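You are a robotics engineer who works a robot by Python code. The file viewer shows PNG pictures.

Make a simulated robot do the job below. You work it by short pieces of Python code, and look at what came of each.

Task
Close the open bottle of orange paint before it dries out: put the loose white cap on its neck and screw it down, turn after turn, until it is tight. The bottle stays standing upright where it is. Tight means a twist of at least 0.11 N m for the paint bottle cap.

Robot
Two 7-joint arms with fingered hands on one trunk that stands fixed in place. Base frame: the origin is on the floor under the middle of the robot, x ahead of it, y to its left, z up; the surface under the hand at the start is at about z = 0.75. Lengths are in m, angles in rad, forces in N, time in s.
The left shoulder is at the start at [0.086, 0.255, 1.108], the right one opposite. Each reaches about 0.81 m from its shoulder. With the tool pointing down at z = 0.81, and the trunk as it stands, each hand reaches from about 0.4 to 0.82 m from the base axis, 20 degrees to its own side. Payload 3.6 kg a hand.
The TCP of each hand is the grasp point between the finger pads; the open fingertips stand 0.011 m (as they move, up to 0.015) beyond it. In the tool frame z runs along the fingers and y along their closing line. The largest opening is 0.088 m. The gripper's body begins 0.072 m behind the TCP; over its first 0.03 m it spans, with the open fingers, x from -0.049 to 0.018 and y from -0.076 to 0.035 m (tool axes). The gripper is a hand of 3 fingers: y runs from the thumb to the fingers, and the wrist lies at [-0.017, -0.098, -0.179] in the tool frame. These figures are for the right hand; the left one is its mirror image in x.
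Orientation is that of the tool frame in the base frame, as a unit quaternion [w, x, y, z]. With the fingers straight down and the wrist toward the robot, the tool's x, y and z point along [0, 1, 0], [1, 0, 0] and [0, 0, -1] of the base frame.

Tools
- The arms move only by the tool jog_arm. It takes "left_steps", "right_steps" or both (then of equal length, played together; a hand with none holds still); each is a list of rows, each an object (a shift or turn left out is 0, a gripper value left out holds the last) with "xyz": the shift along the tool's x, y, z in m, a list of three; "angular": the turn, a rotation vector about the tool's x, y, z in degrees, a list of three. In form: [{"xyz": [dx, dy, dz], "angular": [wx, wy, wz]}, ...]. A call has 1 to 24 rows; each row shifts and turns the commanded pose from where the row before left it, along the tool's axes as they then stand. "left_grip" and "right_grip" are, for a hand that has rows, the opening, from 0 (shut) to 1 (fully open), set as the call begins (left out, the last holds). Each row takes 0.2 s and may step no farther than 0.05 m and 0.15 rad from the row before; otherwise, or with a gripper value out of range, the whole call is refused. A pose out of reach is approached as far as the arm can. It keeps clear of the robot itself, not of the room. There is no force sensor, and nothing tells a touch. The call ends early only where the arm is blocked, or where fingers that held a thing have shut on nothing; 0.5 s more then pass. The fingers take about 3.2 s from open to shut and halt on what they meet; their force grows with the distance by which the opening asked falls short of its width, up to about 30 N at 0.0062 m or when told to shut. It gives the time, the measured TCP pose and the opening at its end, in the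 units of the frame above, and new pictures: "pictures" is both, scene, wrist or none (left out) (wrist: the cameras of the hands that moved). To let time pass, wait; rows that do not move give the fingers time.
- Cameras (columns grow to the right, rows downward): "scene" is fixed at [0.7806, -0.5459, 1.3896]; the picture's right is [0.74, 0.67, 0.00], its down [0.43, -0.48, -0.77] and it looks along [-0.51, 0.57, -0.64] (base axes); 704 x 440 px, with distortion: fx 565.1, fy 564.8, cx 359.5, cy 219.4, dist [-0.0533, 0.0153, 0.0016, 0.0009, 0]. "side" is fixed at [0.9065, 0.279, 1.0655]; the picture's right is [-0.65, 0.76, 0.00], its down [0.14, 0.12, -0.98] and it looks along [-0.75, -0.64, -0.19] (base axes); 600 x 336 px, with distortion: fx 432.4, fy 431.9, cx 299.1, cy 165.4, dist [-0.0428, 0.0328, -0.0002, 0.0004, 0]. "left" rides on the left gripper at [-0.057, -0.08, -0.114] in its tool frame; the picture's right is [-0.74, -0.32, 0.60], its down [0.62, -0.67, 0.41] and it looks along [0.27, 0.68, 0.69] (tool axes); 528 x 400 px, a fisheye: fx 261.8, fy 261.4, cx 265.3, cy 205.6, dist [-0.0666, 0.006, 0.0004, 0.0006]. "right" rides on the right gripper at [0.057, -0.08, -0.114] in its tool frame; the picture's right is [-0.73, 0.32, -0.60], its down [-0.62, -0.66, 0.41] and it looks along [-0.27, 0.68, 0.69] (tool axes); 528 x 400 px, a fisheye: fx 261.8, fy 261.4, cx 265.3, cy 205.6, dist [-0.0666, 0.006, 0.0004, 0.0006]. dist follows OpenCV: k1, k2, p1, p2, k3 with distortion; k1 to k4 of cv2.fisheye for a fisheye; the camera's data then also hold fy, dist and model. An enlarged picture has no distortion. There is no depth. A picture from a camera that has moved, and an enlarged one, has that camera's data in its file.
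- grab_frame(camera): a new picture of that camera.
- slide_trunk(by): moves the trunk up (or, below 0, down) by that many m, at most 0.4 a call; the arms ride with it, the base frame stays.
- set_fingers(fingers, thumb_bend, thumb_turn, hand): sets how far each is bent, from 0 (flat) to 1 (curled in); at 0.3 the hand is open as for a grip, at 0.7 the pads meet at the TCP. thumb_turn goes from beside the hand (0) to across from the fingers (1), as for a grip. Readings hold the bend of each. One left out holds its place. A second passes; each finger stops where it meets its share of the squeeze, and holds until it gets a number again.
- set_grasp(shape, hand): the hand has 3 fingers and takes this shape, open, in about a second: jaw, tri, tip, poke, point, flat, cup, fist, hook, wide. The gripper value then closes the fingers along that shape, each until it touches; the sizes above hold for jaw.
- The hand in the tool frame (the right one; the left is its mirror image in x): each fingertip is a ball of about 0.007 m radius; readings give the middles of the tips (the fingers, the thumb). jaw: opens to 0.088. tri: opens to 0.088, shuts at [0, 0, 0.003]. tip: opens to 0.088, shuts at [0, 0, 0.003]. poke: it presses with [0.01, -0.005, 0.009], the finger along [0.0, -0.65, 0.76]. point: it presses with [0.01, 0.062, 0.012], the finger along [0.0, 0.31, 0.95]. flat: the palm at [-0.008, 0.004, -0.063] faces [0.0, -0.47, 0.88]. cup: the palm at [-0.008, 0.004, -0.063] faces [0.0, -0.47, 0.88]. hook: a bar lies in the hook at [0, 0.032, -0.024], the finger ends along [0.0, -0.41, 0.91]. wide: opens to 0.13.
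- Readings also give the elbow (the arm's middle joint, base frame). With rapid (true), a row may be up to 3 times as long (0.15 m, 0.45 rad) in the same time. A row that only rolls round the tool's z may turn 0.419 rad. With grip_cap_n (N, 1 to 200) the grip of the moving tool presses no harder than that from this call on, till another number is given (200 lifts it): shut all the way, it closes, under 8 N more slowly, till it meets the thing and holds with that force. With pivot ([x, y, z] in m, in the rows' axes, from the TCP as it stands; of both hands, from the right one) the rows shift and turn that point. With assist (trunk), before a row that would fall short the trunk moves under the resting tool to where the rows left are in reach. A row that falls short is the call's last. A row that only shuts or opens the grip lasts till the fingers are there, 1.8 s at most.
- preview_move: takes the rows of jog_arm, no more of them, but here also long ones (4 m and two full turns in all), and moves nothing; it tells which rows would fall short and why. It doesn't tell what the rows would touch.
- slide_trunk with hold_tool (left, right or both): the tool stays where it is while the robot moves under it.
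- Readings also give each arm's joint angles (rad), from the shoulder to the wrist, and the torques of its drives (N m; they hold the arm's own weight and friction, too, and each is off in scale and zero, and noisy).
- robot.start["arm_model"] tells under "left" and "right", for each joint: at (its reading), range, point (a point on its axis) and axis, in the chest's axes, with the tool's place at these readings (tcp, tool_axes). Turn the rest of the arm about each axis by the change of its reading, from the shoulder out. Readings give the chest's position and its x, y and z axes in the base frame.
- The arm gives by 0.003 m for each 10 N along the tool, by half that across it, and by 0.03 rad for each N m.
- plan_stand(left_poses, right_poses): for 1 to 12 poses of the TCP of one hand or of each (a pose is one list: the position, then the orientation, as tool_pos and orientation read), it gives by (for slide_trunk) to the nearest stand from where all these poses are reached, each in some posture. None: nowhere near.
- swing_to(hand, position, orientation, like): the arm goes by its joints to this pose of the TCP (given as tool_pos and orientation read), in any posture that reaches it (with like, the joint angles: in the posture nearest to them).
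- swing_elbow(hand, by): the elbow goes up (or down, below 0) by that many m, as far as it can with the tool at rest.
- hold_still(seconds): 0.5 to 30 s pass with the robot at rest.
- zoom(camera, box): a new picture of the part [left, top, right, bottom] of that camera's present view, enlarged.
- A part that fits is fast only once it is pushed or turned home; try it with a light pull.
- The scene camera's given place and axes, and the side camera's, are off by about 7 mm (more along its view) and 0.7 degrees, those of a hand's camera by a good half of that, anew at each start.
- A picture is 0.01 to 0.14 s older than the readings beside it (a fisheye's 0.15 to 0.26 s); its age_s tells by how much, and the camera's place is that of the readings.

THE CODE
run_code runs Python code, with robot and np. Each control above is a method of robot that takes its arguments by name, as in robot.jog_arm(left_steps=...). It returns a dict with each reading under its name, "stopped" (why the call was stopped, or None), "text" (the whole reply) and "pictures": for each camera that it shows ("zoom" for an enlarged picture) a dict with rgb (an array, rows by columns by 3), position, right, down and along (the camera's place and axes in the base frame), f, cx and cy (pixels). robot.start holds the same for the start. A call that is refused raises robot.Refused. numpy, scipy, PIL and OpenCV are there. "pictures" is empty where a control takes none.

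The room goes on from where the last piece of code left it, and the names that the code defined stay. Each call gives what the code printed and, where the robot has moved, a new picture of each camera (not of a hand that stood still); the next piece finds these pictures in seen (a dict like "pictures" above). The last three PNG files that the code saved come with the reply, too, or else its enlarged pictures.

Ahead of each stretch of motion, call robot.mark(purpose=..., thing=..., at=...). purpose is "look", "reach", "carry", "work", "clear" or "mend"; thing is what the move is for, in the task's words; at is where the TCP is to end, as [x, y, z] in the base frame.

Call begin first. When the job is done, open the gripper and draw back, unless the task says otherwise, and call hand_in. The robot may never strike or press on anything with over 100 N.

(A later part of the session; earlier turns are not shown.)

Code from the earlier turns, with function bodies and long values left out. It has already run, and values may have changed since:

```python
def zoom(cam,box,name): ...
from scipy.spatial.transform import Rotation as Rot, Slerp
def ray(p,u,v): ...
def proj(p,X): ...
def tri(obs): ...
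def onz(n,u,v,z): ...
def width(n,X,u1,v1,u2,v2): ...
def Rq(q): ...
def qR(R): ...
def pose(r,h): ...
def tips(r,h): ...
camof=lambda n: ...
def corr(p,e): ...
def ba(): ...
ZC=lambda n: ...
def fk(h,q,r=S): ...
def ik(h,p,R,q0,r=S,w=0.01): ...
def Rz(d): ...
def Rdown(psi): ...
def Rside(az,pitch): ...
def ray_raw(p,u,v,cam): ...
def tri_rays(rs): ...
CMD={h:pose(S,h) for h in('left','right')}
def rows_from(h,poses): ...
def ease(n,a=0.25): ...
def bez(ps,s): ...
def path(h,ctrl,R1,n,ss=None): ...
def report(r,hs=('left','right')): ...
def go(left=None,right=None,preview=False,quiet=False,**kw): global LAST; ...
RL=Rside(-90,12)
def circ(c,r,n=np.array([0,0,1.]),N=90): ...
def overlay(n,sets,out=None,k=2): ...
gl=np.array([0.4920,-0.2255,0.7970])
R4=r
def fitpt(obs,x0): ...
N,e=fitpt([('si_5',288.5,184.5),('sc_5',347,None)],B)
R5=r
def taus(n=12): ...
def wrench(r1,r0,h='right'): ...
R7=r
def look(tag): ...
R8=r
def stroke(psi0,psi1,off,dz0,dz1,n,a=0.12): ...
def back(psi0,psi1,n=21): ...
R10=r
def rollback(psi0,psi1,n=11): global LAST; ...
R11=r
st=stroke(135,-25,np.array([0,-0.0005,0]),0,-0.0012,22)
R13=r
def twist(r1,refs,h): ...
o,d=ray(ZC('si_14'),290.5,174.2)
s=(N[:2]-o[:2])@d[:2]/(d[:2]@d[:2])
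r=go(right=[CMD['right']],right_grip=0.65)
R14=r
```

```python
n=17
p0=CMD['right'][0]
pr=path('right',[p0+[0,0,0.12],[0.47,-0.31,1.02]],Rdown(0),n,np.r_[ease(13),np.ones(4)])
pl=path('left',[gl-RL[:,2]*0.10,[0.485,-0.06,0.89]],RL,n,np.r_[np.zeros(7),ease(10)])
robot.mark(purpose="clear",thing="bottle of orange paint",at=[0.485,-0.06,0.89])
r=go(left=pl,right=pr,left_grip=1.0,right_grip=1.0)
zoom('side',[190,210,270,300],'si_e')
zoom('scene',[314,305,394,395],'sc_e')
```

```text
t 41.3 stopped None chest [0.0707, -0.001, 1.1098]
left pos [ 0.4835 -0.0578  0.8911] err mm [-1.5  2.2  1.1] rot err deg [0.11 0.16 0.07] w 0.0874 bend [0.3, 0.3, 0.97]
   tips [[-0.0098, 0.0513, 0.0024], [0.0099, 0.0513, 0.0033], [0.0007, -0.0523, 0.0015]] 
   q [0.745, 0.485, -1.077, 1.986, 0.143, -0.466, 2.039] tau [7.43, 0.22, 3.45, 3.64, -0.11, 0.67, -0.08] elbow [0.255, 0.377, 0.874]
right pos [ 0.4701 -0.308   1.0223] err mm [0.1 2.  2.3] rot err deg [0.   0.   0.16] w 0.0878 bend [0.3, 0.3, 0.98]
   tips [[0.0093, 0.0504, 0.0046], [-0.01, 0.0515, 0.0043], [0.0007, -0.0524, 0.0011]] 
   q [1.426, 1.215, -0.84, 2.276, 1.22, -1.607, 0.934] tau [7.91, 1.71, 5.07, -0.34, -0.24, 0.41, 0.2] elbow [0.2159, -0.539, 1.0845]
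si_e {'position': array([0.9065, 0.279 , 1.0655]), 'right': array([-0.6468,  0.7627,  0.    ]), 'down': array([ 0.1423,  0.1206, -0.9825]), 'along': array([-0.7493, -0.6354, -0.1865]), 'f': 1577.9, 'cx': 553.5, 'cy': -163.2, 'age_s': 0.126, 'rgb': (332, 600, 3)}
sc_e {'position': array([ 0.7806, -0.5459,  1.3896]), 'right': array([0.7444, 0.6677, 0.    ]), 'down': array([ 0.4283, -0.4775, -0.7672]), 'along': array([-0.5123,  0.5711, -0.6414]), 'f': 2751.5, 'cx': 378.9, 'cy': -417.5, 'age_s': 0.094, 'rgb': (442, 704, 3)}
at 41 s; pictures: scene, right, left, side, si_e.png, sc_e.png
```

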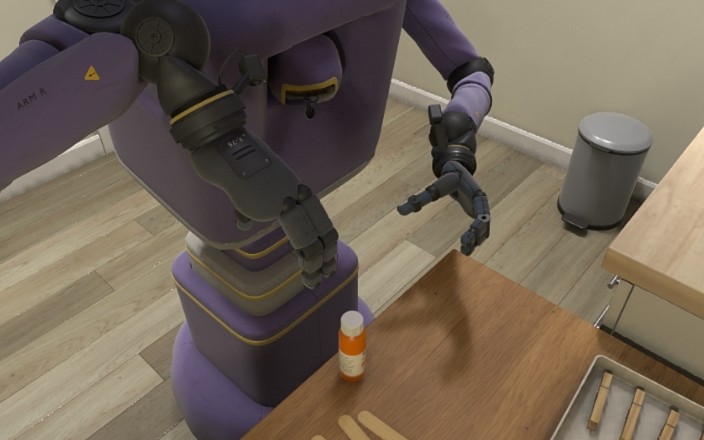

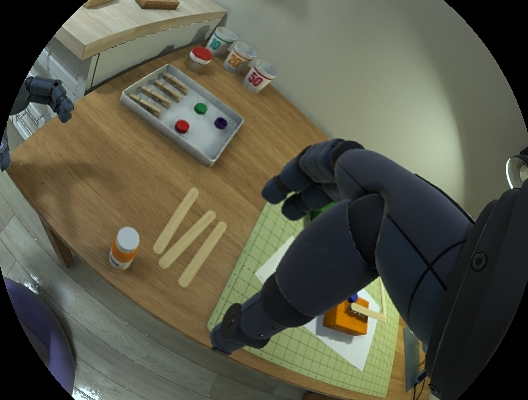

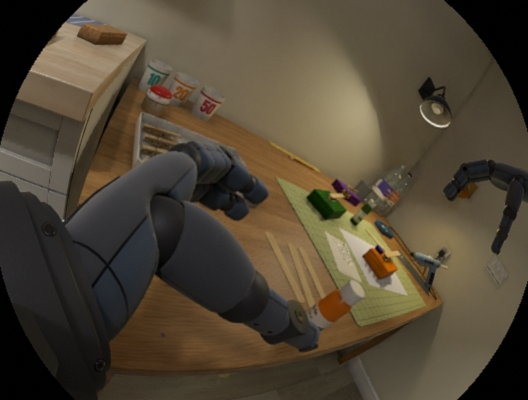

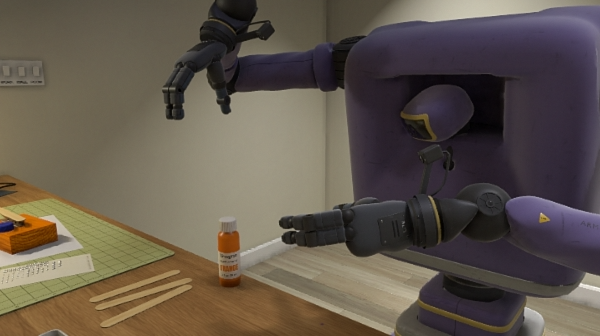

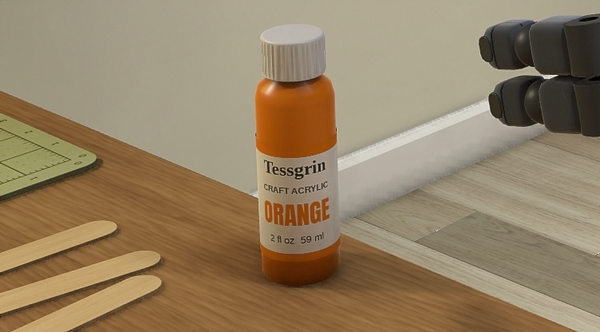

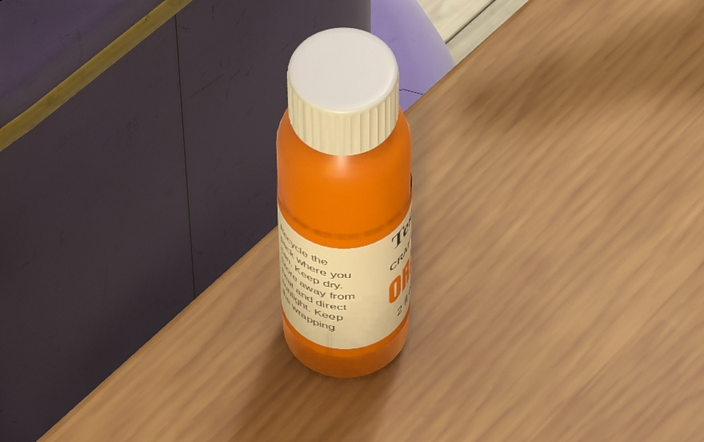

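Request:
hand_in()

```text
Handed in.
```

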